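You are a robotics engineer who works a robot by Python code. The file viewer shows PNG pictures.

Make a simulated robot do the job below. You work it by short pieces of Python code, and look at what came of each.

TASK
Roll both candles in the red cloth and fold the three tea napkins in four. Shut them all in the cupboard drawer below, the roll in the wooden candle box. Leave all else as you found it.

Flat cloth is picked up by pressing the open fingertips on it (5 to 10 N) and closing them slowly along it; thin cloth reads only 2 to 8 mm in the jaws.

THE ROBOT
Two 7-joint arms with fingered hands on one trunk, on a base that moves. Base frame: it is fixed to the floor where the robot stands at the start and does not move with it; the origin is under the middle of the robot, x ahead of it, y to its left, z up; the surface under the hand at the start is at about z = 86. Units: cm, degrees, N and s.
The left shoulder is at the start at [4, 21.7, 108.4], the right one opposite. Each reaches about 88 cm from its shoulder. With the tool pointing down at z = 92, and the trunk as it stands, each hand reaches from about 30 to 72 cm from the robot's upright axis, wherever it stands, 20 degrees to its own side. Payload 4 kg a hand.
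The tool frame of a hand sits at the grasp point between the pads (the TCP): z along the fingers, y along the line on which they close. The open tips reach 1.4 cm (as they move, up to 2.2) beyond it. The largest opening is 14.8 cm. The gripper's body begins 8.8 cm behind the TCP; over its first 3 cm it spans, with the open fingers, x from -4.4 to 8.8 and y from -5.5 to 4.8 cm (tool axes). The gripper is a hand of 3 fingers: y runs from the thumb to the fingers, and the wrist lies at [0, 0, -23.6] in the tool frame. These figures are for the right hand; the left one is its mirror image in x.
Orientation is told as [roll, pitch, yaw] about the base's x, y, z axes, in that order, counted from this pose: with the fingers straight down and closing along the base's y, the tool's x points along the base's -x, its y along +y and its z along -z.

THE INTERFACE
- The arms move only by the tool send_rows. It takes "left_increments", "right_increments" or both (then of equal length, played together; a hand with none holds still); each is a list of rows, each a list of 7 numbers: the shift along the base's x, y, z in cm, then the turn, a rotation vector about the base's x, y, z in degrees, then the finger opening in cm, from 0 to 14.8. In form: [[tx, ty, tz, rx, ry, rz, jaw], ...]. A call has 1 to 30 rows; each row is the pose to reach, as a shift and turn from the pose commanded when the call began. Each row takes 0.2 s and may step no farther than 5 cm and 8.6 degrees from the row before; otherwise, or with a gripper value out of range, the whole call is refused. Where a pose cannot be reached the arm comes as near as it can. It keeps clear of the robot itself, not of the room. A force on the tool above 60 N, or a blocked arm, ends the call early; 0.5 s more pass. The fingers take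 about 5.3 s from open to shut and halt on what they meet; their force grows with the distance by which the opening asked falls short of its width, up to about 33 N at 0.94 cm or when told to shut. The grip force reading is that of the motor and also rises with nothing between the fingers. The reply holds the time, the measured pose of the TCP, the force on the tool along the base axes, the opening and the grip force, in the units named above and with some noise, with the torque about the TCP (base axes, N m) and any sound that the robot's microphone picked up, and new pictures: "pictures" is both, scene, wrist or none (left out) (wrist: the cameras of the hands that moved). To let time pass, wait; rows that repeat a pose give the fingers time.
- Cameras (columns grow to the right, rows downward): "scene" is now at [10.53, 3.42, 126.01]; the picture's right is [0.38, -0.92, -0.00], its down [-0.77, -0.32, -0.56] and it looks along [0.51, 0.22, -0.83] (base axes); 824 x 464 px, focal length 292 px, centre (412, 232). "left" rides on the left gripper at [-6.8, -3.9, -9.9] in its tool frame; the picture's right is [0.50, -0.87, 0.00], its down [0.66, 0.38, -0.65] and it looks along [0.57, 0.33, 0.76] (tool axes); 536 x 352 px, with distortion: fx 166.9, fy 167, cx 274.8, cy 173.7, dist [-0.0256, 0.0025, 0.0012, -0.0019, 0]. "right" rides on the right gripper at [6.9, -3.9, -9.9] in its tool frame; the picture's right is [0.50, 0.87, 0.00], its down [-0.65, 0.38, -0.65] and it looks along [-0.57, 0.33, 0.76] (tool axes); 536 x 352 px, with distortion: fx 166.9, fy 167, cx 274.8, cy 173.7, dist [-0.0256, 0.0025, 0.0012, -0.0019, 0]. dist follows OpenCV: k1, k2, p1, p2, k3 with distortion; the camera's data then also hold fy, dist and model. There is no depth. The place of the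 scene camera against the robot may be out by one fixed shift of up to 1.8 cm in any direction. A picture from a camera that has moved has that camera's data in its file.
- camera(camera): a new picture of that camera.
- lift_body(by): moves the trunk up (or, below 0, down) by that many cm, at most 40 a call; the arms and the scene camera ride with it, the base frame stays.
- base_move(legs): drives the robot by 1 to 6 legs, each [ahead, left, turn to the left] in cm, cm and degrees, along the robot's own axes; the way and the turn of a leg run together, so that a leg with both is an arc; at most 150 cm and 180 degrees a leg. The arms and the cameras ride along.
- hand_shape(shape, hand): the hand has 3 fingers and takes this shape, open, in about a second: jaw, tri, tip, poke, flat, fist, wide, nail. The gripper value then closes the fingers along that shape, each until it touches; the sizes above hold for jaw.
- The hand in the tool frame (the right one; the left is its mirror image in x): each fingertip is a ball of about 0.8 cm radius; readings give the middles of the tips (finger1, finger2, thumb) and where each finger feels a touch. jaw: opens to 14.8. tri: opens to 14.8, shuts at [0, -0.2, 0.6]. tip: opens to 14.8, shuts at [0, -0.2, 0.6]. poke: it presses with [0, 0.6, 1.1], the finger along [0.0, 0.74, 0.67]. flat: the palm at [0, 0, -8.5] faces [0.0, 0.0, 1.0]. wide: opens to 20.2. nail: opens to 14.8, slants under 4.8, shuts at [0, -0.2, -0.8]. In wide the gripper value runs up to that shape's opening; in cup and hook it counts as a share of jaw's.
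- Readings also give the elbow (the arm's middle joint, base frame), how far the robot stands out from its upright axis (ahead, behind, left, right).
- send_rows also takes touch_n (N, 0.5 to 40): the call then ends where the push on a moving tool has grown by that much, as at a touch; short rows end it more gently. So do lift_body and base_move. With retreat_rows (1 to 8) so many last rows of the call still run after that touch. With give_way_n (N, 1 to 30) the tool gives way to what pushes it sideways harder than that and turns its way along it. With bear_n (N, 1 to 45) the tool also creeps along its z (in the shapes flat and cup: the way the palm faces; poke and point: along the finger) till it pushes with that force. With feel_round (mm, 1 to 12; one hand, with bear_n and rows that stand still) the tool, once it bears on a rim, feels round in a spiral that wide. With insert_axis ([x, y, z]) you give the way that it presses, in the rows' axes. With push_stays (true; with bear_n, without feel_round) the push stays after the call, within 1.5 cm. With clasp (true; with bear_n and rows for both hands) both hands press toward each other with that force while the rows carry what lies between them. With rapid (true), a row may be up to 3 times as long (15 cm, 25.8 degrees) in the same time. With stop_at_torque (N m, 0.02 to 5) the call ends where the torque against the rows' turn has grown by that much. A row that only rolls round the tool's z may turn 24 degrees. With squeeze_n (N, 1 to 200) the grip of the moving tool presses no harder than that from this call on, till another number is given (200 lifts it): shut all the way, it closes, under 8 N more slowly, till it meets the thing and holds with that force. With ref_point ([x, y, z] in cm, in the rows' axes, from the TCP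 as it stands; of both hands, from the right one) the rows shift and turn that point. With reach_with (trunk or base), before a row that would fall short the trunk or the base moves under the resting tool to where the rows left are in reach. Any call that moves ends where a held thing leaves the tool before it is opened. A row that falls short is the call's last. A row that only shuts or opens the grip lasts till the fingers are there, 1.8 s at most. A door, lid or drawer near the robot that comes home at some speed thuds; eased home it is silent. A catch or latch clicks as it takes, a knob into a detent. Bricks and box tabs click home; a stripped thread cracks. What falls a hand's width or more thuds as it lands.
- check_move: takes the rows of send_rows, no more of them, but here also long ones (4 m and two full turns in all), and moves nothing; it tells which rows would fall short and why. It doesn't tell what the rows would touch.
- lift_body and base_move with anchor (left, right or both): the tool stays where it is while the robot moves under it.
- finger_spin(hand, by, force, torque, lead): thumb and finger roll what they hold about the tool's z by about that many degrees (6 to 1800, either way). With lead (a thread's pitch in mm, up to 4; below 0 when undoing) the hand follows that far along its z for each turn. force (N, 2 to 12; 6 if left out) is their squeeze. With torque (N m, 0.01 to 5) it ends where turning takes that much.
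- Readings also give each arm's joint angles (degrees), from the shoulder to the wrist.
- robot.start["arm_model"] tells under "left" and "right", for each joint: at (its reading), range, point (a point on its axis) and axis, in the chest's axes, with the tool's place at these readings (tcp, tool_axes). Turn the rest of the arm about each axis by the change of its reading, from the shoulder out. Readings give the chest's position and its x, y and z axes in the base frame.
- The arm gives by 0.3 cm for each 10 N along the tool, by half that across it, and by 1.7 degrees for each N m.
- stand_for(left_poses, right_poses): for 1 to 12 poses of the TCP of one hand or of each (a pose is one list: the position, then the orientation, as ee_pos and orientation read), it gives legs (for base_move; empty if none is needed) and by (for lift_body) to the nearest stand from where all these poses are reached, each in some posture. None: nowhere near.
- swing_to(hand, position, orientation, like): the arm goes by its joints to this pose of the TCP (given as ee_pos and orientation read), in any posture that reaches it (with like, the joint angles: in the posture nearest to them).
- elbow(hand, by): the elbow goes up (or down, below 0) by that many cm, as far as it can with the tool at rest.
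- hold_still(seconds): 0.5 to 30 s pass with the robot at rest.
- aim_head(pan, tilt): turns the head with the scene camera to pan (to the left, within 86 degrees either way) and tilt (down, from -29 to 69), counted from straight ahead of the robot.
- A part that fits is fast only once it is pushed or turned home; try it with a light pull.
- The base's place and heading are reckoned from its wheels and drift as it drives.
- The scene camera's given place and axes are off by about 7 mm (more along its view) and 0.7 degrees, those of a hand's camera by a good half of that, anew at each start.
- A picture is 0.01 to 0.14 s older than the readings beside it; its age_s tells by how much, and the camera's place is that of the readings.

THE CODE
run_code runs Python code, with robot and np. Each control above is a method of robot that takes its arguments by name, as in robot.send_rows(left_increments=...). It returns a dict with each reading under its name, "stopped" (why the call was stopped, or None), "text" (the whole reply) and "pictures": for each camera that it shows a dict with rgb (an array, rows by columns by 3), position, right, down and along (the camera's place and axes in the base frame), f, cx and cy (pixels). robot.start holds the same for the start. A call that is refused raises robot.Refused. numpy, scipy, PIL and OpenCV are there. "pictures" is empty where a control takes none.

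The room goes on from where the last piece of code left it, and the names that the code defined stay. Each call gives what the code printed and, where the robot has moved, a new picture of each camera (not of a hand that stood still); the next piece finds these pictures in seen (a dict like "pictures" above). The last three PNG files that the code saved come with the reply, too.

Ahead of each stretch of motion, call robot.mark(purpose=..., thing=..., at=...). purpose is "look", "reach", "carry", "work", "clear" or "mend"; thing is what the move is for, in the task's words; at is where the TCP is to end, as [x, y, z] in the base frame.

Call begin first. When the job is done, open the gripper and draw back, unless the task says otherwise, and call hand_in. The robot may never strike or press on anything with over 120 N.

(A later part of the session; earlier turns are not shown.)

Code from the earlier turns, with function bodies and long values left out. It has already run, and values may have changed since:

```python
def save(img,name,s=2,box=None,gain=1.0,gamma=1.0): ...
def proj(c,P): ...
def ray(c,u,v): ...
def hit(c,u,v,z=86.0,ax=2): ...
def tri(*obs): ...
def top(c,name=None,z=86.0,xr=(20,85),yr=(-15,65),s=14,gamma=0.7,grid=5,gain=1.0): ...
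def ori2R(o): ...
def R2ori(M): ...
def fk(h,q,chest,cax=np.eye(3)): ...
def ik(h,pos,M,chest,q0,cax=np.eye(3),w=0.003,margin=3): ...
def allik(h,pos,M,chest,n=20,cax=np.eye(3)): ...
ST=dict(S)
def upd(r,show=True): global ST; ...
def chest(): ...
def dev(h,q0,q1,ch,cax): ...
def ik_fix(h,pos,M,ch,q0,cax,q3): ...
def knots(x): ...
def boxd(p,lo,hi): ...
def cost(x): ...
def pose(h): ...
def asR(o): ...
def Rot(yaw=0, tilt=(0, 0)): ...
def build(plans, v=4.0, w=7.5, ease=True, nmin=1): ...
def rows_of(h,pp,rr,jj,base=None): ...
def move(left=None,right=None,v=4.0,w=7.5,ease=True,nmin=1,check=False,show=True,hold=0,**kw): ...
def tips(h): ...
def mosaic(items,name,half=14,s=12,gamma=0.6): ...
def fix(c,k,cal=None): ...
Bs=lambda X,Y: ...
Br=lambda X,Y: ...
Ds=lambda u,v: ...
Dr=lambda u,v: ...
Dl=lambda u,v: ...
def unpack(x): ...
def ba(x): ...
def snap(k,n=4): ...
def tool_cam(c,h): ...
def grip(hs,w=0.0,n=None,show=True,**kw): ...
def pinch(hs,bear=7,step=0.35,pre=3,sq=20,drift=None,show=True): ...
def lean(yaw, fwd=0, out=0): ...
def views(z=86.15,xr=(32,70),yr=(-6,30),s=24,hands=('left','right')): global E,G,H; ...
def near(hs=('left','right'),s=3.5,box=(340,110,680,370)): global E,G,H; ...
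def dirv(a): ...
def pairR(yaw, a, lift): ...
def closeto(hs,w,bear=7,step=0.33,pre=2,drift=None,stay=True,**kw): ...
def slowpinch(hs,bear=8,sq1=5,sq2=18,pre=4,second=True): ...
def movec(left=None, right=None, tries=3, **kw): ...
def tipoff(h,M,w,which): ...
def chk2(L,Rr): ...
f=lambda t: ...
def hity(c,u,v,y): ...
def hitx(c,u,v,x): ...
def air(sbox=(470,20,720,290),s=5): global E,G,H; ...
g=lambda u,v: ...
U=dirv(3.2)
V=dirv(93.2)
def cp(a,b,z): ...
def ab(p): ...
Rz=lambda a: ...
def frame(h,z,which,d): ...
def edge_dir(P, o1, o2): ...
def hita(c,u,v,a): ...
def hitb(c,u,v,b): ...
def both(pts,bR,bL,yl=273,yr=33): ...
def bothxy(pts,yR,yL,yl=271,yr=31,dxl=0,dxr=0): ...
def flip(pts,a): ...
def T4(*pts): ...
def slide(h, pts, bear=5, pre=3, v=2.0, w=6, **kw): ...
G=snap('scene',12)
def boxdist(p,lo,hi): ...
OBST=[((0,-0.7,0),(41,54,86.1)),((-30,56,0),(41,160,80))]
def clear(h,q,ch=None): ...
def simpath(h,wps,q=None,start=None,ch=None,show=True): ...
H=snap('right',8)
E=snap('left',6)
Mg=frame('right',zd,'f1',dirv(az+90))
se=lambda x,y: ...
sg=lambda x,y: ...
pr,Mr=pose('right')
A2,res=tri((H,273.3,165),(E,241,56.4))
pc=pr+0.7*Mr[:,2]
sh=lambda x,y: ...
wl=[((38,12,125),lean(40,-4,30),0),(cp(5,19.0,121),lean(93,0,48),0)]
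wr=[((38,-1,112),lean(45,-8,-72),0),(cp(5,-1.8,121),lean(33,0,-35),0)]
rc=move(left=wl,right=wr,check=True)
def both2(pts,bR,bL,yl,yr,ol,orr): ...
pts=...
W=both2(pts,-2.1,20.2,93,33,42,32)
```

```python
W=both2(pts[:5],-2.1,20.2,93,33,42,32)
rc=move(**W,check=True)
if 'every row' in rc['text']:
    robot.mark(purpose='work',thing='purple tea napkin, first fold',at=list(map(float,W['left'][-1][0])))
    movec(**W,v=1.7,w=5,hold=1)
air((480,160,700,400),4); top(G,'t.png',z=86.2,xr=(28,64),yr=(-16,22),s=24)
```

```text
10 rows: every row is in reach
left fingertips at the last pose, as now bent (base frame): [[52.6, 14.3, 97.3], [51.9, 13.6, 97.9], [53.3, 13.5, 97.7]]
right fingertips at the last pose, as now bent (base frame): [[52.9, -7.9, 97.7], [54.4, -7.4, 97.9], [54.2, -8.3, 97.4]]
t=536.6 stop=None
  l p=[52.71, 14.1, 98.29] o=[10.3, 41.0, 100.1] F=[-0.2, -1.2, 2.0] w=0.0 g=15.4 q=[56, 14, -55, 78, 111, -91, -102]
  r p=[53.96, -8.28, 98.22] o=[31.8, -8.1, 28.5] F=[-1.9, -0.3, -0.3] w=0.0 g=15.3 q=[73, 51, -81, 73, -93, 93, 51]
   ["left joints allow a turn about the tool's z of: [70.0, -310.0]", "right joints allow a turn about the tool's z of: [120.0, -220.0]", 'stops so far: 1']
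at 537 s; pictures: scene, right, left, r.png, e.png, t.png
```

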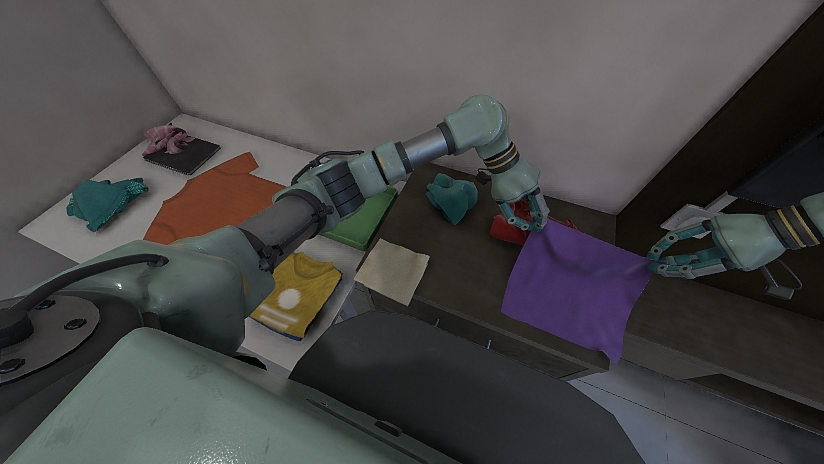

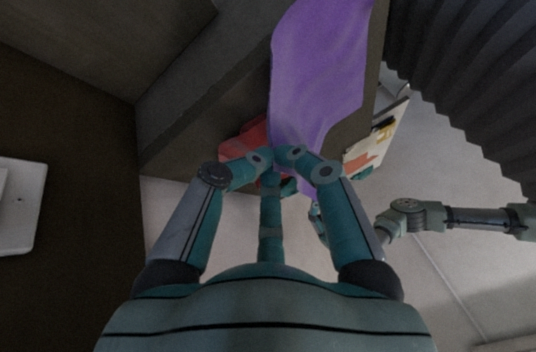

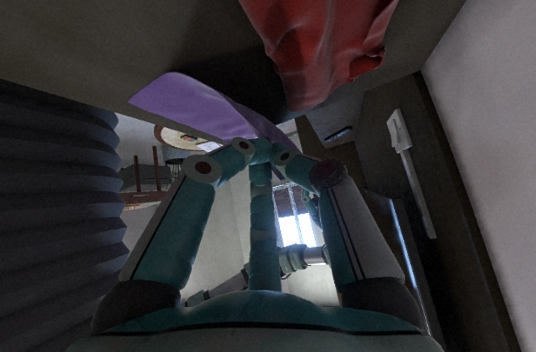

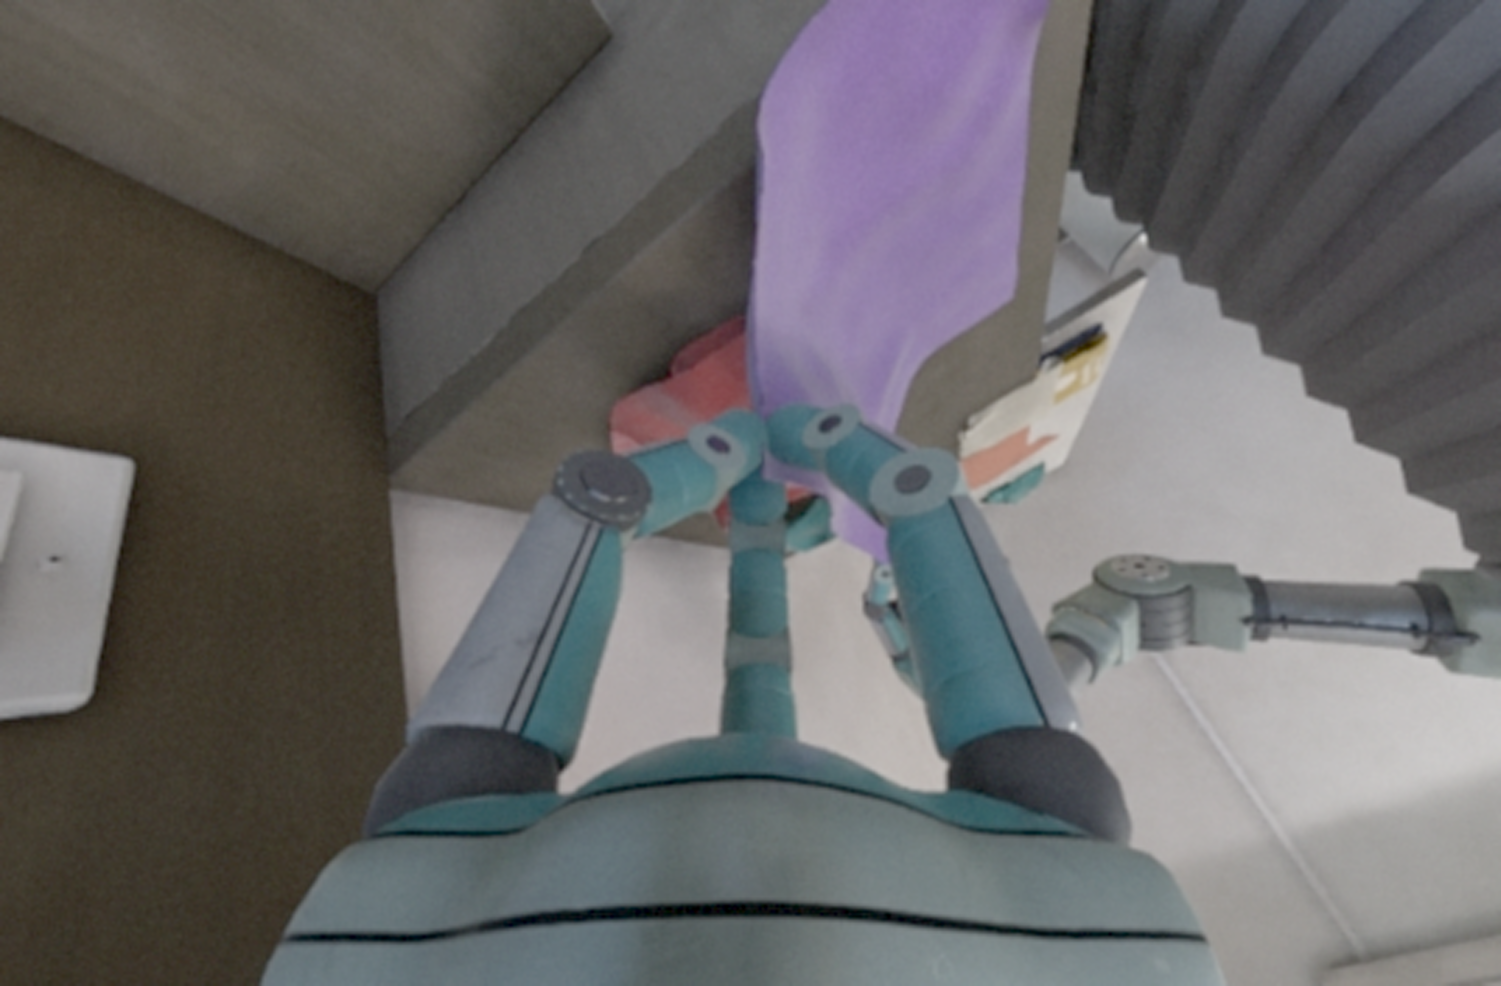

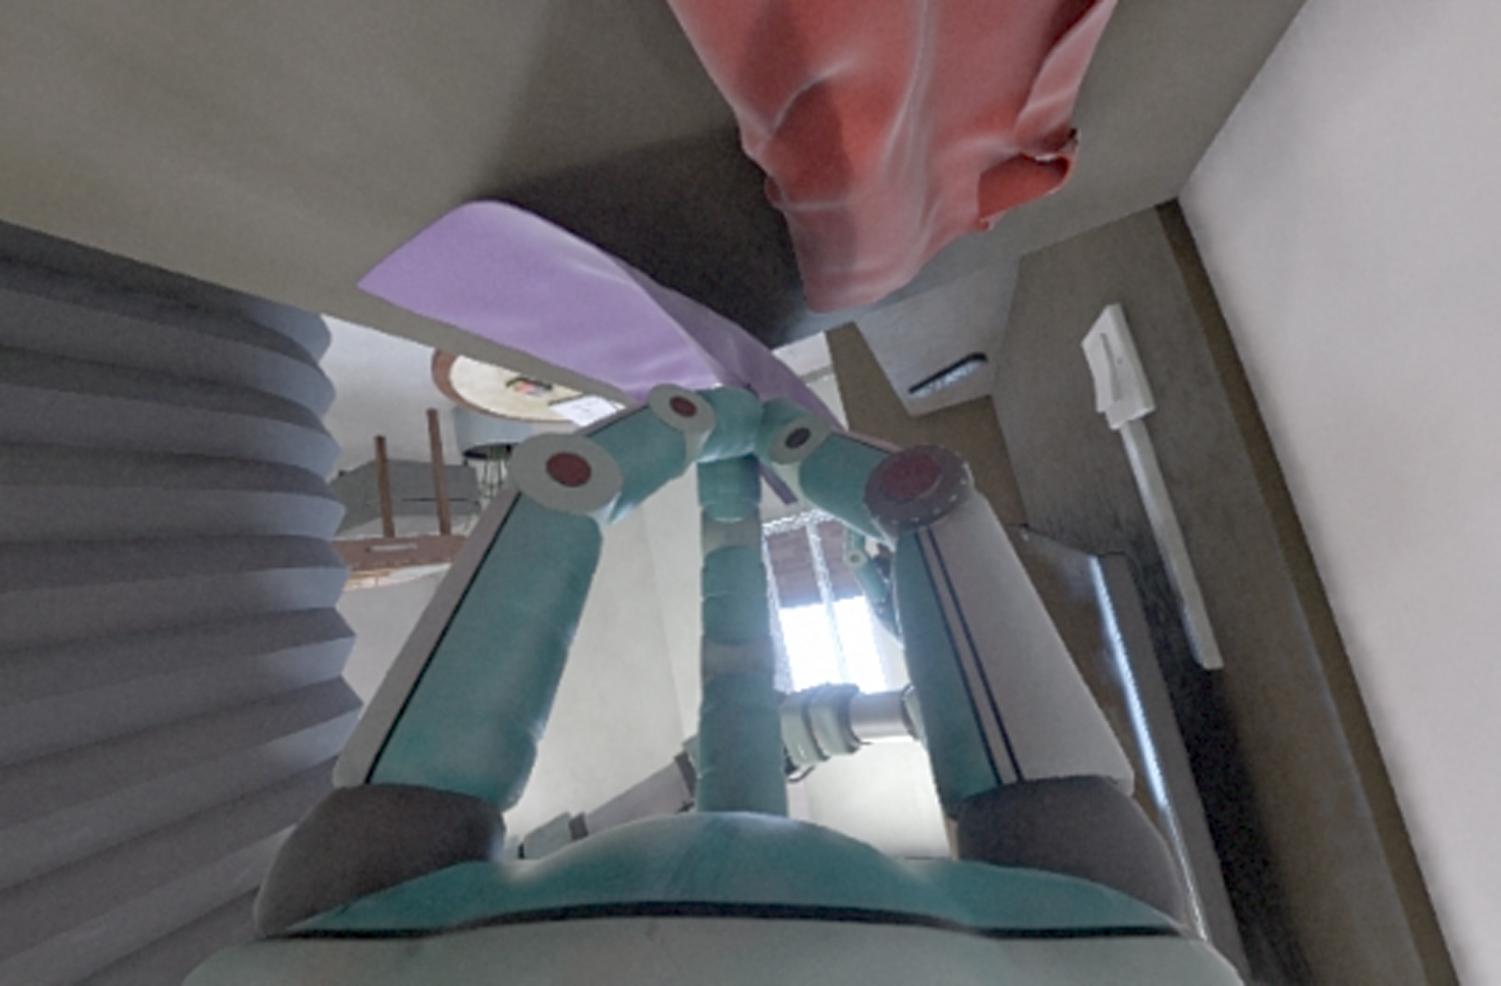

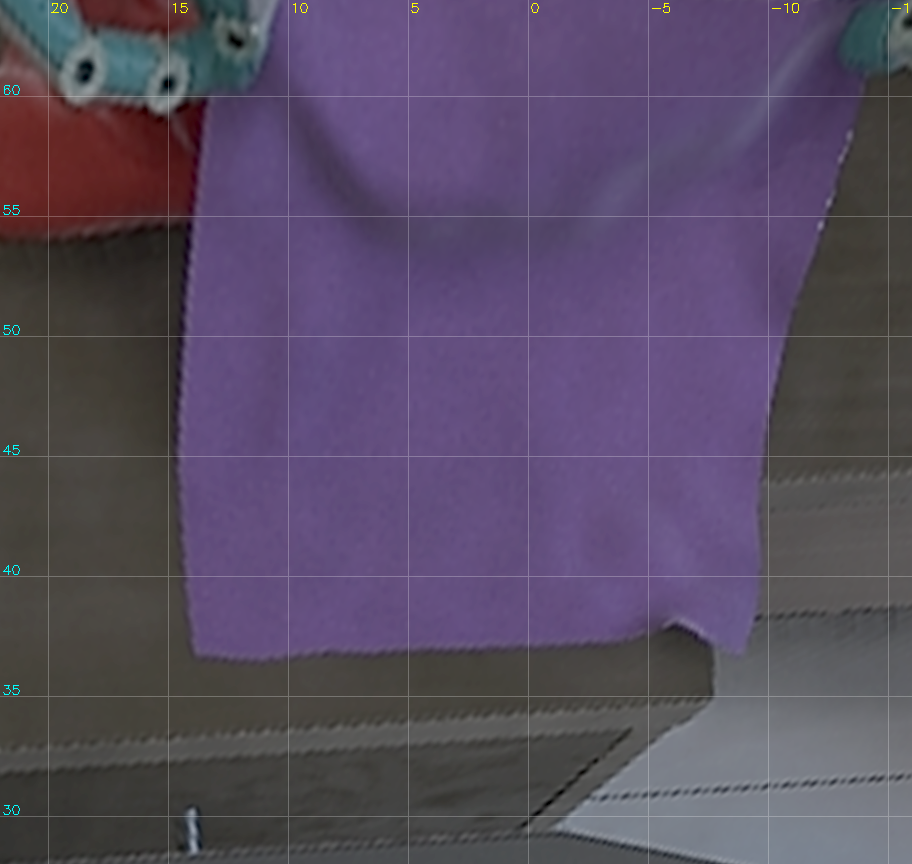

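```python
Q=[hitb(E,u/2.8,v/2.8,b) for (u,v),b in zip([(360,287),(420,232),(465,204),(500,204),(560,230),(620,270),(680,330),(715,378)],[21.1,21.2,21.3,21.3,21.3,21.3,21.3,21.3])]
print([ab(q) for q in Q]); print(np.cumsum([np.linalg.norm(Q[i+1]-Q[i]) for i in range(len(Q)-1)]).round(1))
pl,Ml=pose('left'); print(ab(pl+0.7*Ml[:,2]))
print(tri((G,501,312),(E,360/2.8,287/2.8),(H,1015/2.8,300/2.8)))
print(ab(hit(G,501,312,86.2)),ab(hit(G,598,349,86.2)))
save(G,'s.png',7,box=(485,200,675,380),gamma=0.5)
```

```text
[array([ 3.66, 21.1 , 86.04]), array([ 7.96, 21.2 , 85.66]), array([10.7 , 21.3 , 85.98]), array([12.4 , 21.3 , 86.91]), array([14.8 , 21.3 , 89.21]), array([16.77, 21.3 , 91.6 ]), array([18.34, 21.3 , 94.22]), array([19.08, 21.3 , 95.92])]
[ 4.3  7.1  9.  12.3 15.4 18.5 20.3]
[19.21 19.89 97.77]
(array([36.74, 13.79, 86.02]), array([0.07, 0.19, 0.19]))
[ 3.26 20.9  86.2 ] [ 3.55  1.63 86.2 ]
at 537 s; pictures: s.png
```

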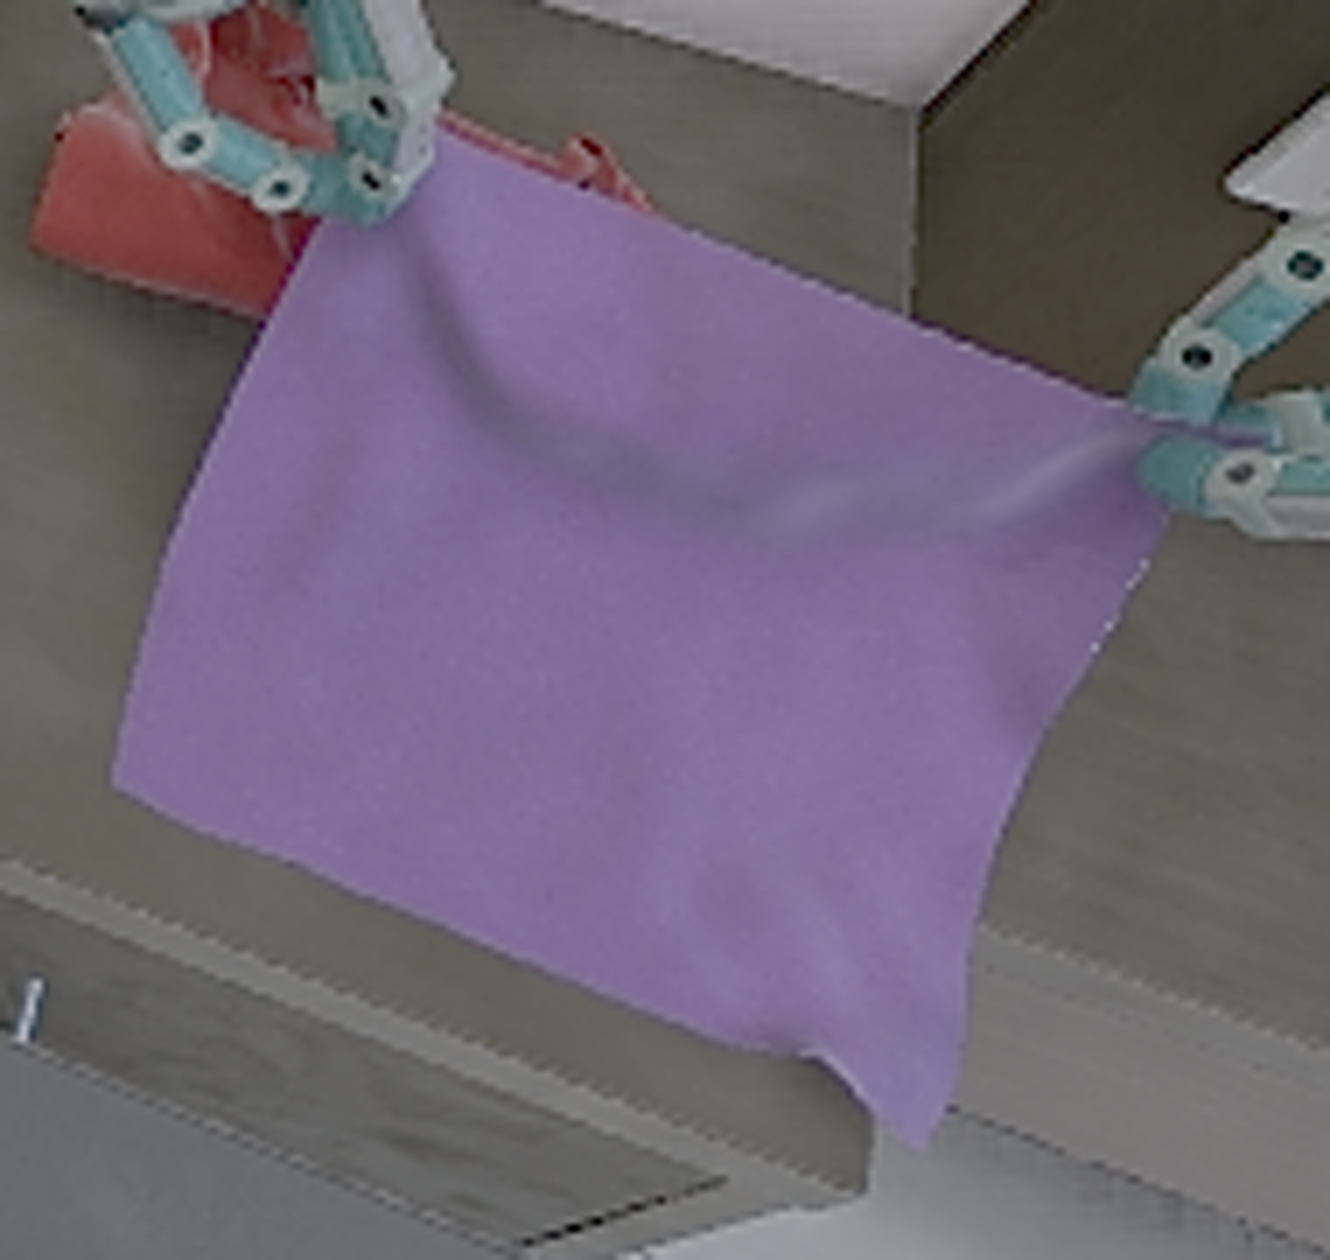

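```python
af=15.2
pts2=[(af+da-0.012*f,86.4+dz+0.55,f) for da,dz,f in [(1.2,8.8,0),(-2.4,7.7,7),(-5.6,5.7,13),(-7.4,3.0,17)]]
W=both2(pts2,-2.2,20.0,93,33,38,30)
simpath('left',W['left']); 
rc=move(**W,check=True)
if 'every row' in rc['text']:
    robot.mark(purpose='work',thing='purple tea napkin, first fold',at=list(map(float,W['left'][-1][0])))
    movec(**W,v=1.5,w=4,hold=1)
air((480,160,700,400),4); top(G,'t.png',z=86.4,xr=(28,58),yr=(-16,22),s=28)
```

```text
l [49.9 13.6 95.8] q [ 51.  17. -57.  89.  99. -88. -99.] err 0.00 elb [ 31.  48. 109.] wr [ 49.  28. 114.] clear 22.6
l [46.2 13.4 94.6] q [ 45.  20. -57. 103.  87. -85. -95.] err 0.00 elb [ 28.  50. 106.] wr [ 43.  28. 113.] clear 20.3
l [42.9 13.2 92.6] q [ 38.  21. -58. 111.  75. -84. -93.] err 0.00 elb [ 24.  51. 103.] wr [ 38.  27. 111.] clear 18.1
l [41.1 13.1 90. ] q [ 32.  22. -59. 114.  65. -80. -96.] err 0.00 elb [ 21.  51. 101.] wr [ 35.  27. 108.] clear 16.2
6 rows: every row is in reach
left fingertips at the last pose, as now bent (base frame): [[41.4, 13.4, 89.0], [40.5, 12.7, 89.2], [41.9, 12.6, 89.6]]
right fingertips at the last pose, as now bent (base frame): [[41.6, -8.7, 89.1], [42.9, -8.2, 89.8], [42.9, -9.1, 89.3]]
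t=539.6 stop=None
  l p=[41.04, 13.07, 90.02] o=[-21.4, 36.3, 80.2] F=[0.8, -0.8, 2.5] w=0.0 g=16.1 q=[32, 22, -60, 114, 64, -79, -94]
  r p=[42.35, -9.02, 90.03] o=[18.1, -29.3, 32.7] F=[-1.0, 2.1, -1.5] w=0.0 g=16.4 q=[46, 72, -77, 113, -108, 43, 78]
   ["left joints allow a turn about the tool's z of: [180.0, -210.0]", "right joints allow a turn about the tool's z of: [100.0, -250.0]", 'stops so far: 1']
at 540 s; pictures: scene, right, left, r.png, e.png, t.png
```

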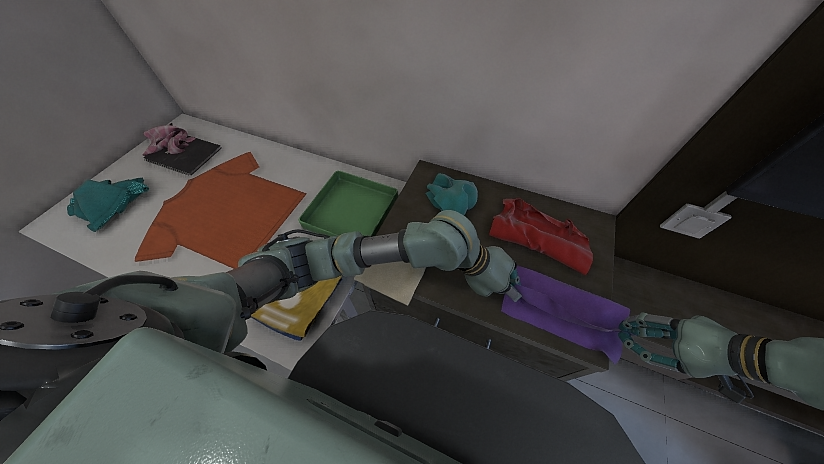

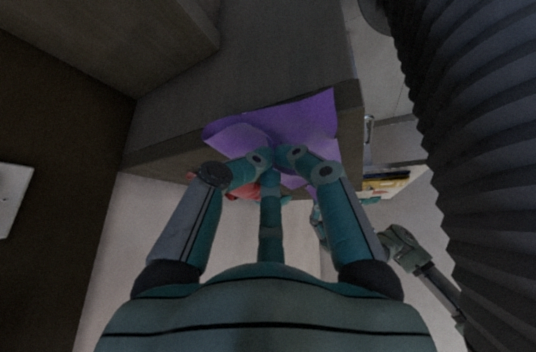

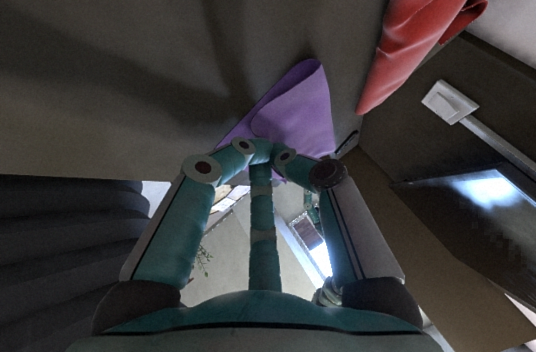

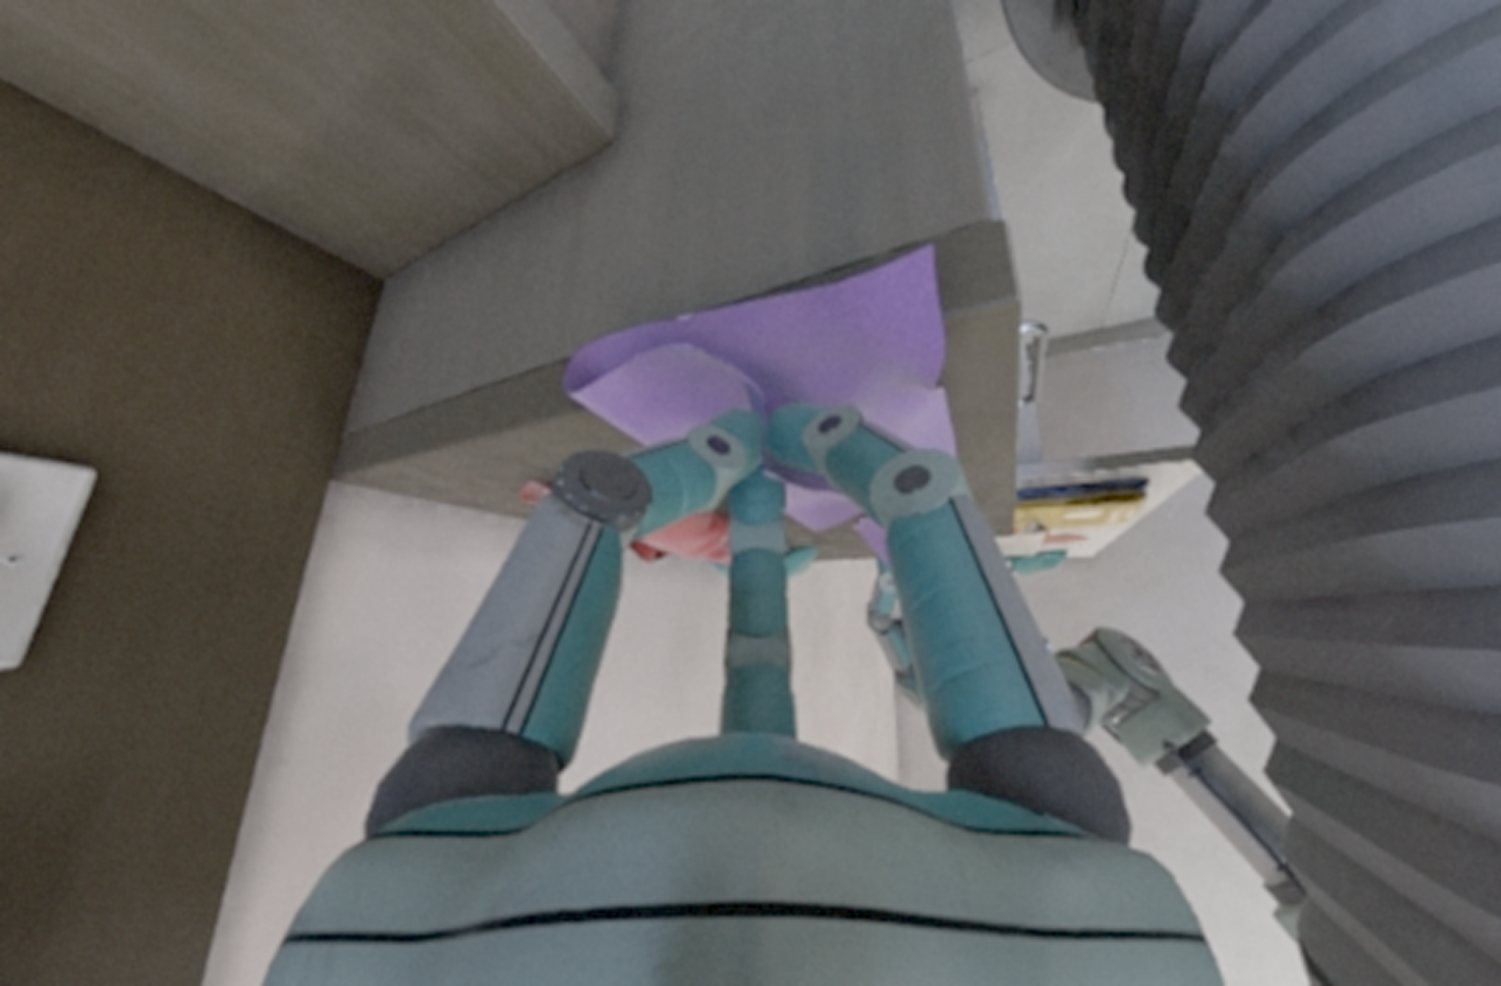

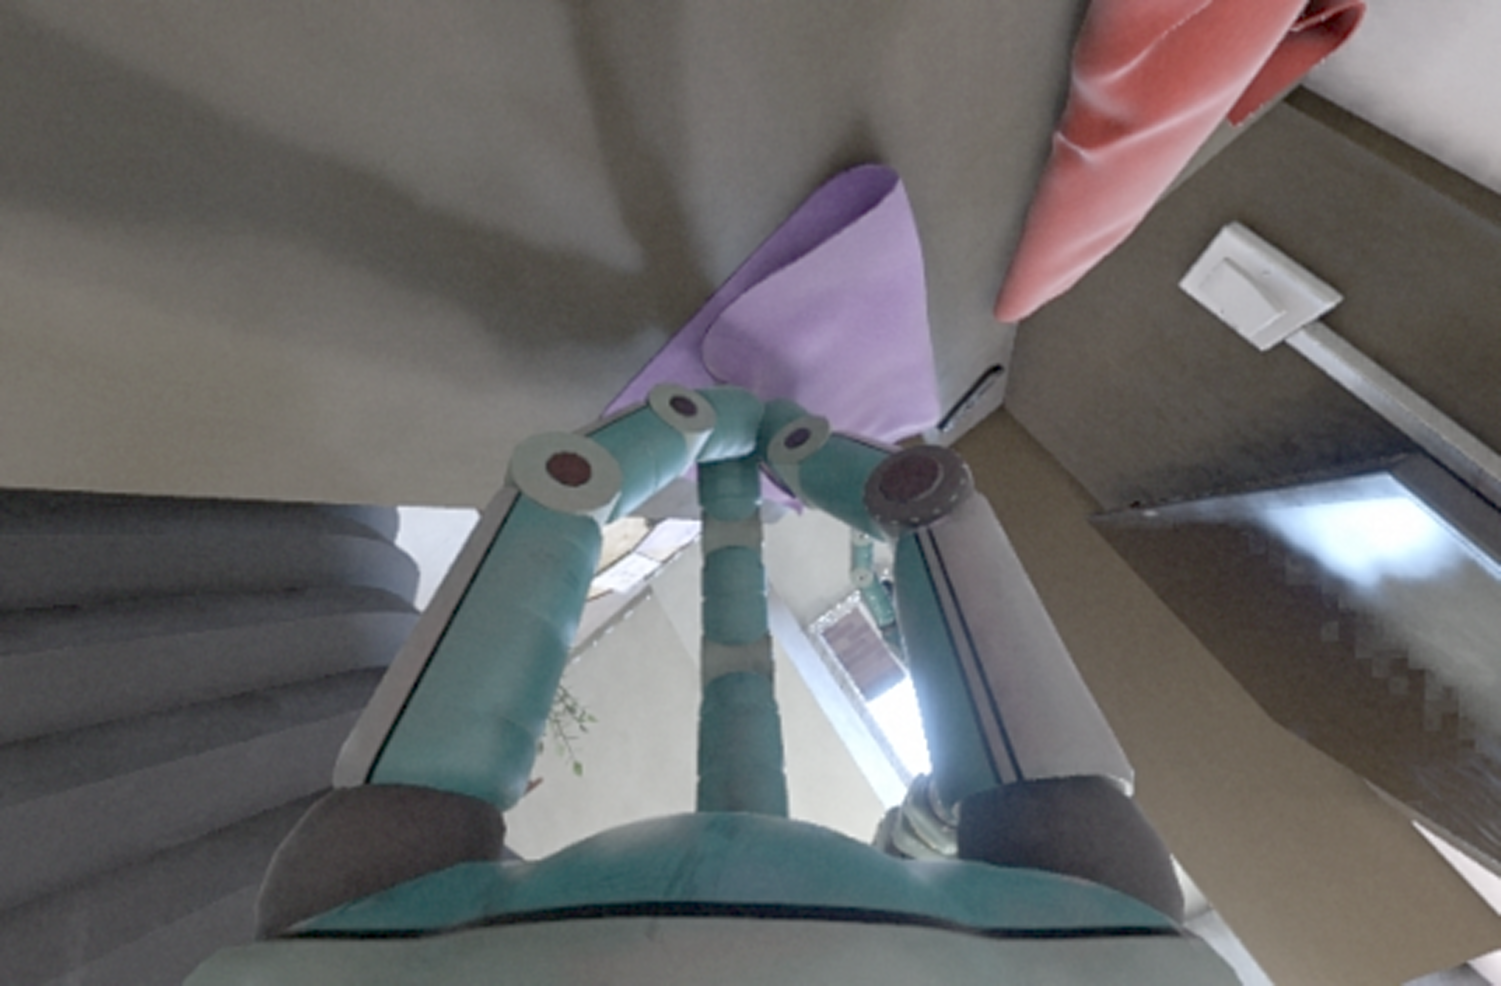

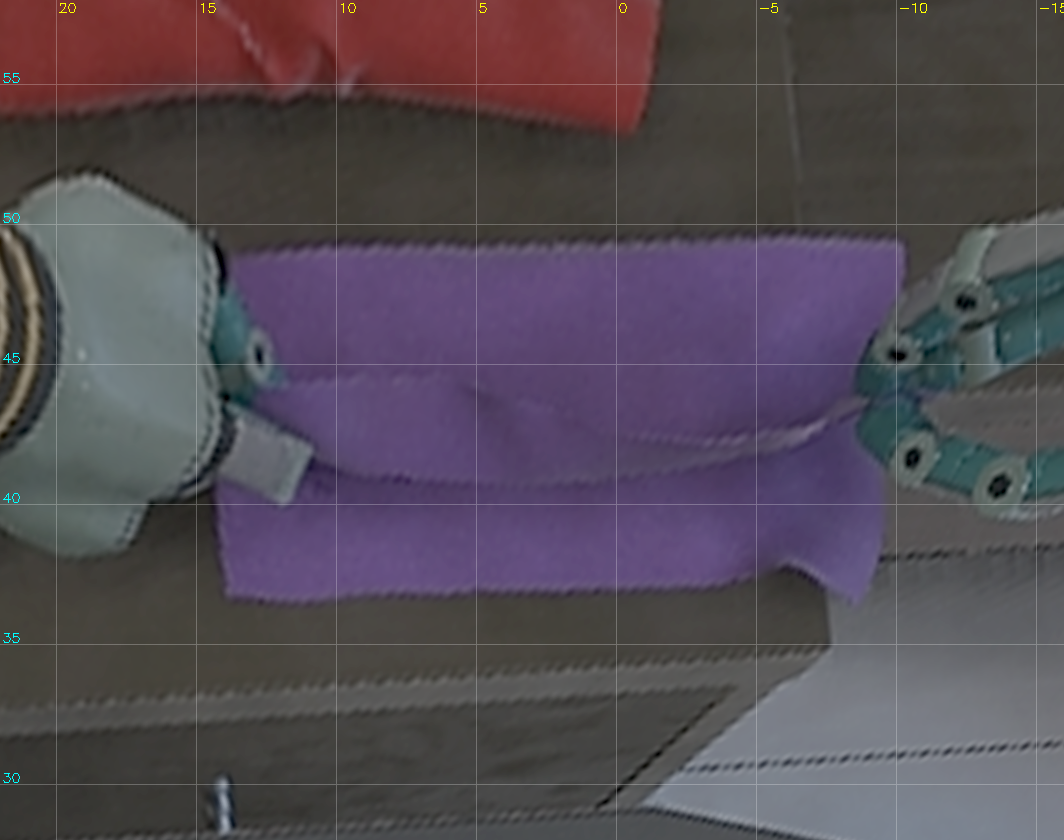

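```python
Ml=lean(93,23,32); Mr=lean(33,23,-28)
pl=cp(5.9,20.0,89.2); pr=cp(5.9,-2.2,89.0)
wl=[(pl,Ml,0)]; wr=[(pr,Mr,0)]
simpath('left',wl)
move(left=wl,right=wr,v=0.9,w=4)
robot.mark(purpose='clear',thing='purple tea napkin',at=[38,22,100])
o=lambda a,b,z:a*U+b*V+np.array([0,0,z])
wl=[(pl+o(-0.2,0.1,0.2),Ml,1.5),(pl+o(-0.7,0.4,0.6),Ml,3.4),(pl+o(-2.2,2.6,2.6),Ml,3.8),(pl+o(0,10,11),lean(110,10,25),4)]
wr=[(pr+o(-0.2,-0.1,0.1),Mr,1.5),(pr+o(-0.7,-0.4,0.2),Mr,3.4),(pr+o(-1.6,-3,1.6),Mr,3.8),(cp(6,-7.5,89.5),lean(24,10,-50),4.5)]
rc=move(left=wl,right=wr,check=True)
if 'every row' in rc['text']: move(left=wl,right=wr,v=2.5,w=6,hold=1)
air((480,220,700,400),5); top(G,'t.png',z=86.4,xr=(28,58),yr=(-16,22),s=28)
```

```text
l [39.4 13.  89.2] q [ 30.  20. -63. 119.  54. -87. -88.] err 0.00 elb [ 20.  50. 100.] wr [ 31.  25. 108.] clear 16.3
t=540.9 stop=None
  l p=[39.39, 13.0, 89.2] o=[-26.6, 29.1, 79.4] F=[0.6, -0.5, 2.3] w=0.0 g=16.0 q=[30, 20, -63, 119, 53, -88, -87]
  r p=[40.57, -9.19, 88.97] o=[12.6, -33.5, 35.1] F=[-0.4, 2.2, -1.3] w=0.0 g=16.0 q=[41, 75, -77, 119, -123, 35, 90]
   ["left joints allow a turn about the tool's z of: [170.0, -120.0]", "right joints allow a turn about the tool's z of: [90.0, -310.0]", 'stops so far: 1']
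12 rows: every row is in reach
left fingertips at the last pose, as now bent (base frame): [[38.7, 23.4, 99.2], [38.2, 22.7, 99.6], [39.6, 22.8, 99.5]]
right fingertips at the last pose, as now bent (base frame): [[40.2, -13.8, 89.0], [41.6, -13.6, 89.5], [41.4, -14.3, 88.7]]
t=545.2 stop=None
  l p=[38.87, 22.93, 100.13] o=[-3.0, 26.7, 106.9] F=[0.2, -0.6, 1.5] w=4.06 g=0.0 q=[50, 31, -57, 129, 97, -109, -49]
  r p=[40.99, -14.48, 89.5] o=[45.4, -25.7, 18.0] F=[-1.8, 0.4, -1.7] w=4.42 g=0.0 q=[39, 73, -72, 88, -58, 60, 27]
   ["left joints allow a turn about the tool's z of: [120.0, -220.0]", "right joints allow a turn about the tool's z of: [150.0, -200.0]", 'stops so far: 1']
at 545 s; pictures: scene, right, left, r.png, e.png, t.png
```

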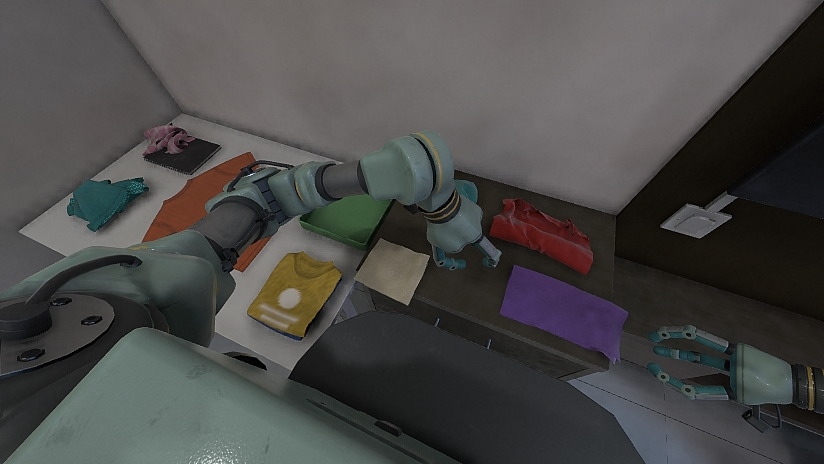

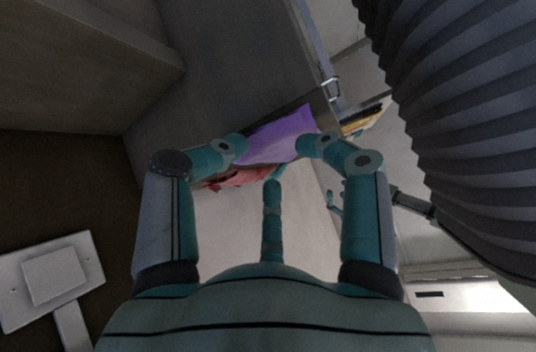

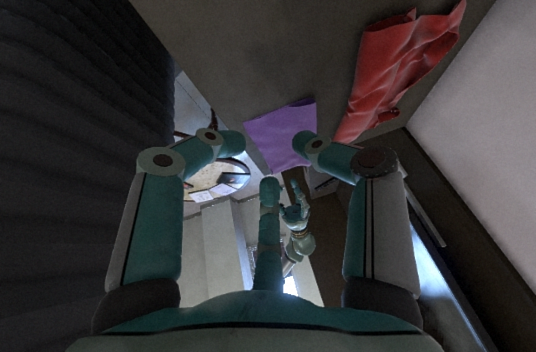

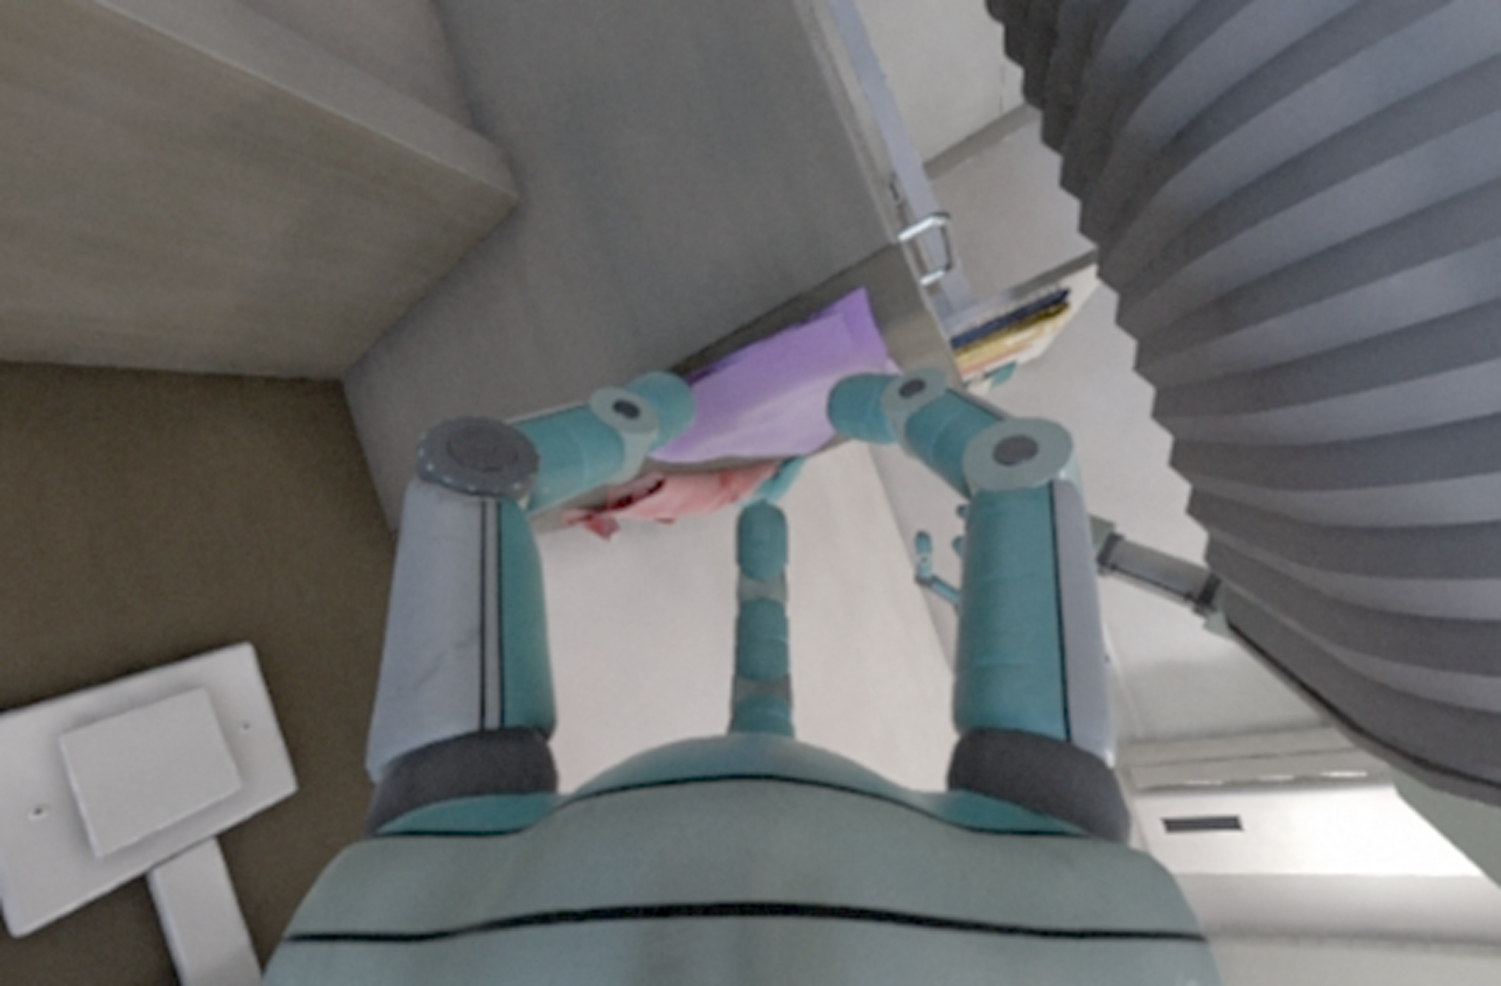

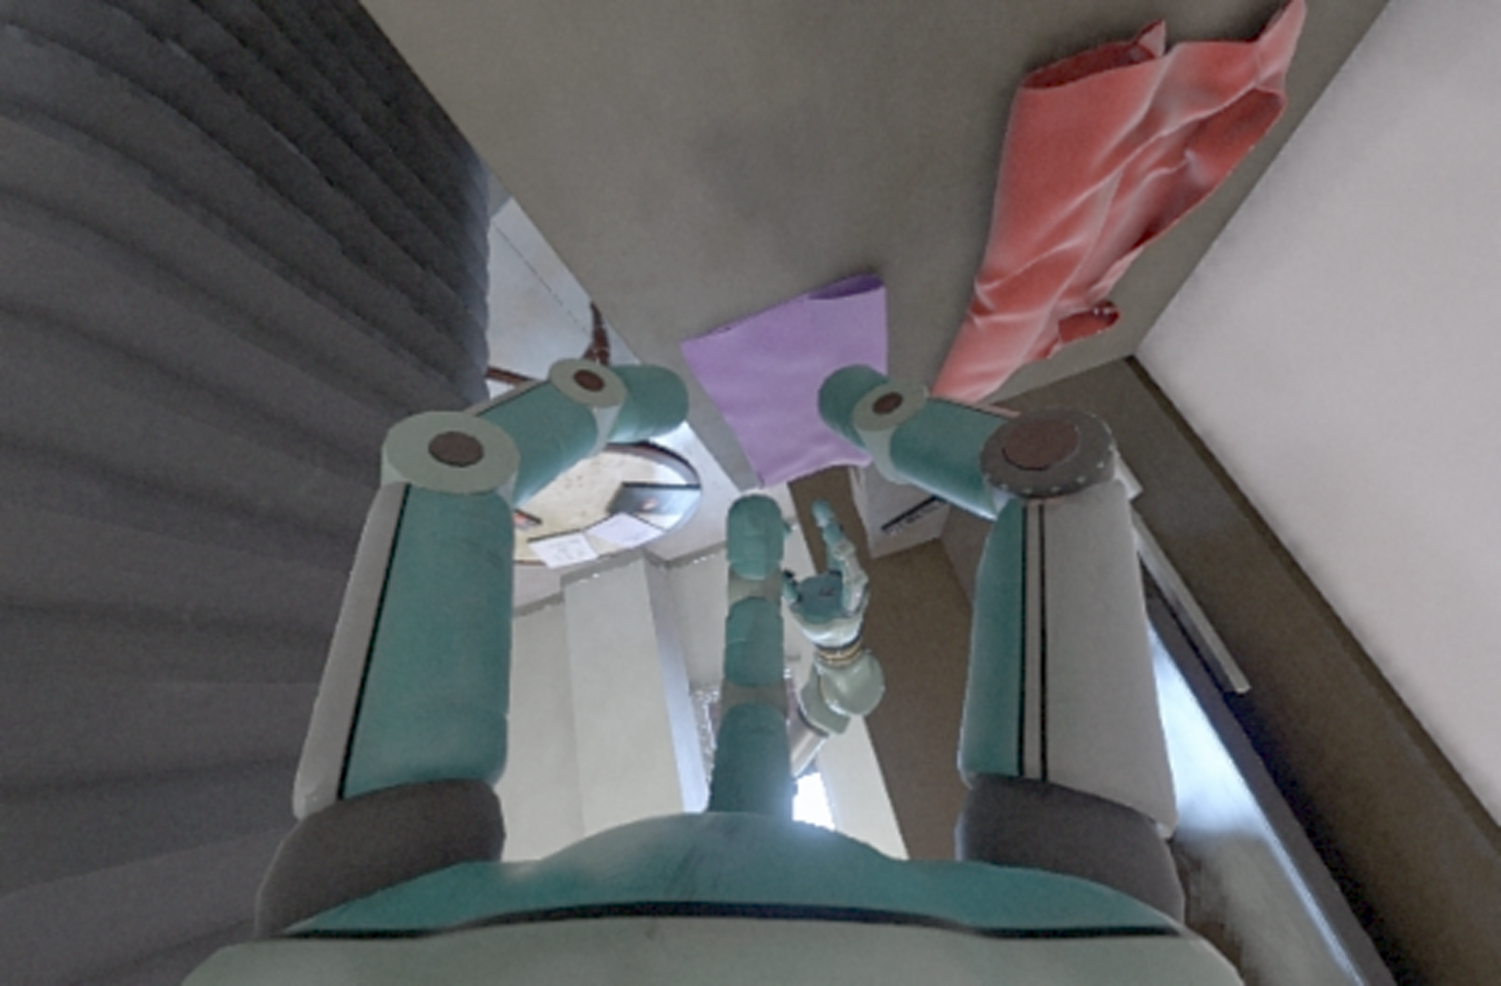

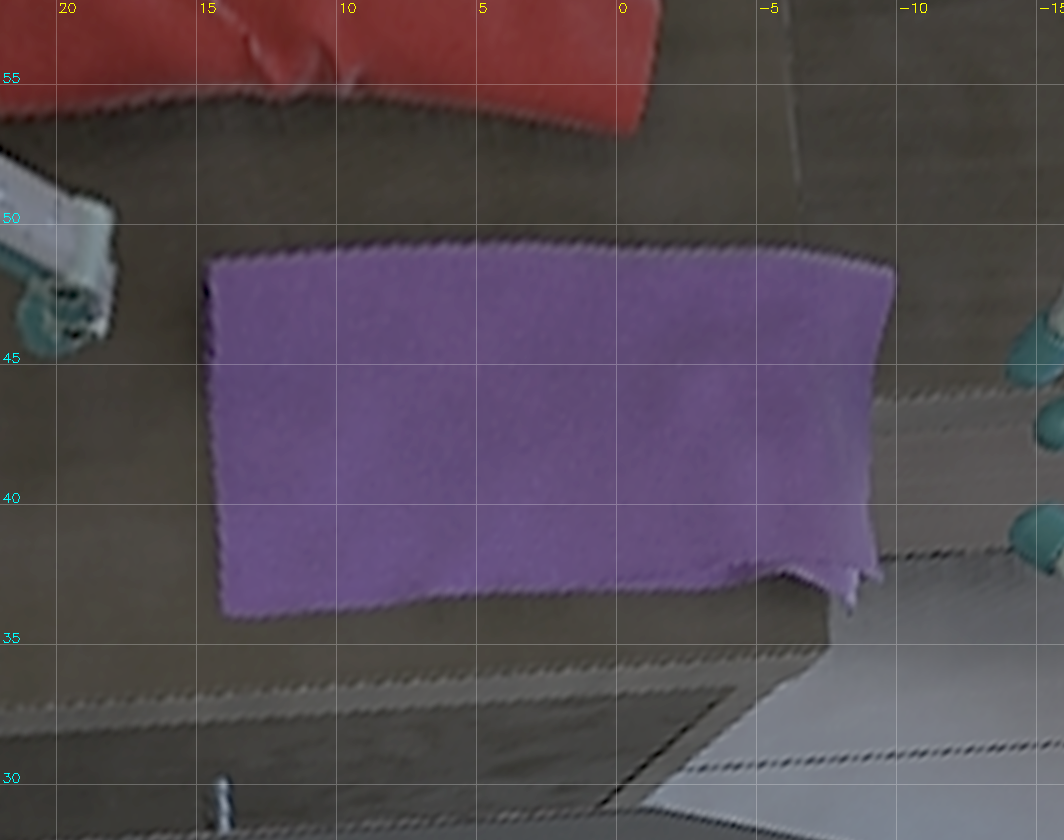

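```python
print(pose('left'),pose('right'))
print(OBST)
```

```text
(array([ 38.87,  22.93, 100.13]), array([[ 0.25970502, -0.94866629,  0.18051476],
       [-0.85478988, -0.31280378, -0.41411116],
       [ 0.449319  , -0.04675545, -0.89214705]])) (array([ 40.99, -14.48,  89.5 ]), array([[-0.85697517, -0.51064119,  0.06956385],
       [-0.27844811,  0.57237003,  0.77127116],
       [-0.43365908,  0.64159031, -0.63269398]]))
[((0, -0.7, 0), (41, 54, 86.1)), ((-30, 56, 0), (41, 160, 80))]
at 545 s; pictures: none, as the robot has not moved
```

```python
G=snap('scene'); H=snap('right'); E=snap('left')
save(G['rgb'],'s.png',s=2)
save(H['rgb'],'r.png',s=2.5)
top(G,'t.png',z=86.5,xr=(25,80),yr=(-20,55),s=12)
import dis
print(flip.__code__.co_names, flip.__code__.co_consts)
dis.dis(flip)
```

```text
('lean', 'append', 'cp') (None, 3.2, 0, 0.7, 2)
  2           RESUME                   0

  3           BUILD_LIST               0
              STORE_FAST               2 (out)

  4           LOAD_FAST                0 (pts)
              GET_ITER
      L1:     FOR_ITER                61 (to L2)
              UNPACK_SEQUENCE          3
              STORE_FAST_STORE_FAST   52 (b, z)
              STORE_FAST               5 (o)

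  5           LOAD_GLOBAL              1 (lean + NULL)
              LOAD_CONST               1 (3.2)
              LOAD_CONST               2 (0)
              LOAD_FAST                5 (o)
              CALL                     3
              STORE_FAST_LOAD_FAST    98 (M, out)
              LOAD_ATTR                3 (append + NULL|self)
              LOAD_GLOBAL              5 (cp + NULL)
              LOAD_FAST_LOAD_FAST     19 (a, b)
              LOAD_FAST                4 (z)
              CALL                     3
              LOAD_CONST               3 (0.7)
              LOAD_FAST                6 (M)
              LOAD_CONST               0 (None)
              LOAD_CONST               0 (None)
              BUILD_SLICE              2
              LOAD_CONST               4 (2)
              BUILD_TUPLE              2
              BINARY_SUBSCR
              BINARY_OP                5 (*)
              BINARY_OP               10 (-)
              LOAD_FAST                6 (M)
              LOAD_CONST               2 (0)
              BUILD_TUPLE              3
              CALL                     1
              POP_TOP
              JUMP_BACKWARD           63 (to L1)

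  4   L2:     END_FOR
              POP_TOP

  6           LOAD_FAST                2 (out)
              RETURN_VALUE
at 545 s; pictures: s.png, r.png, t.png
```

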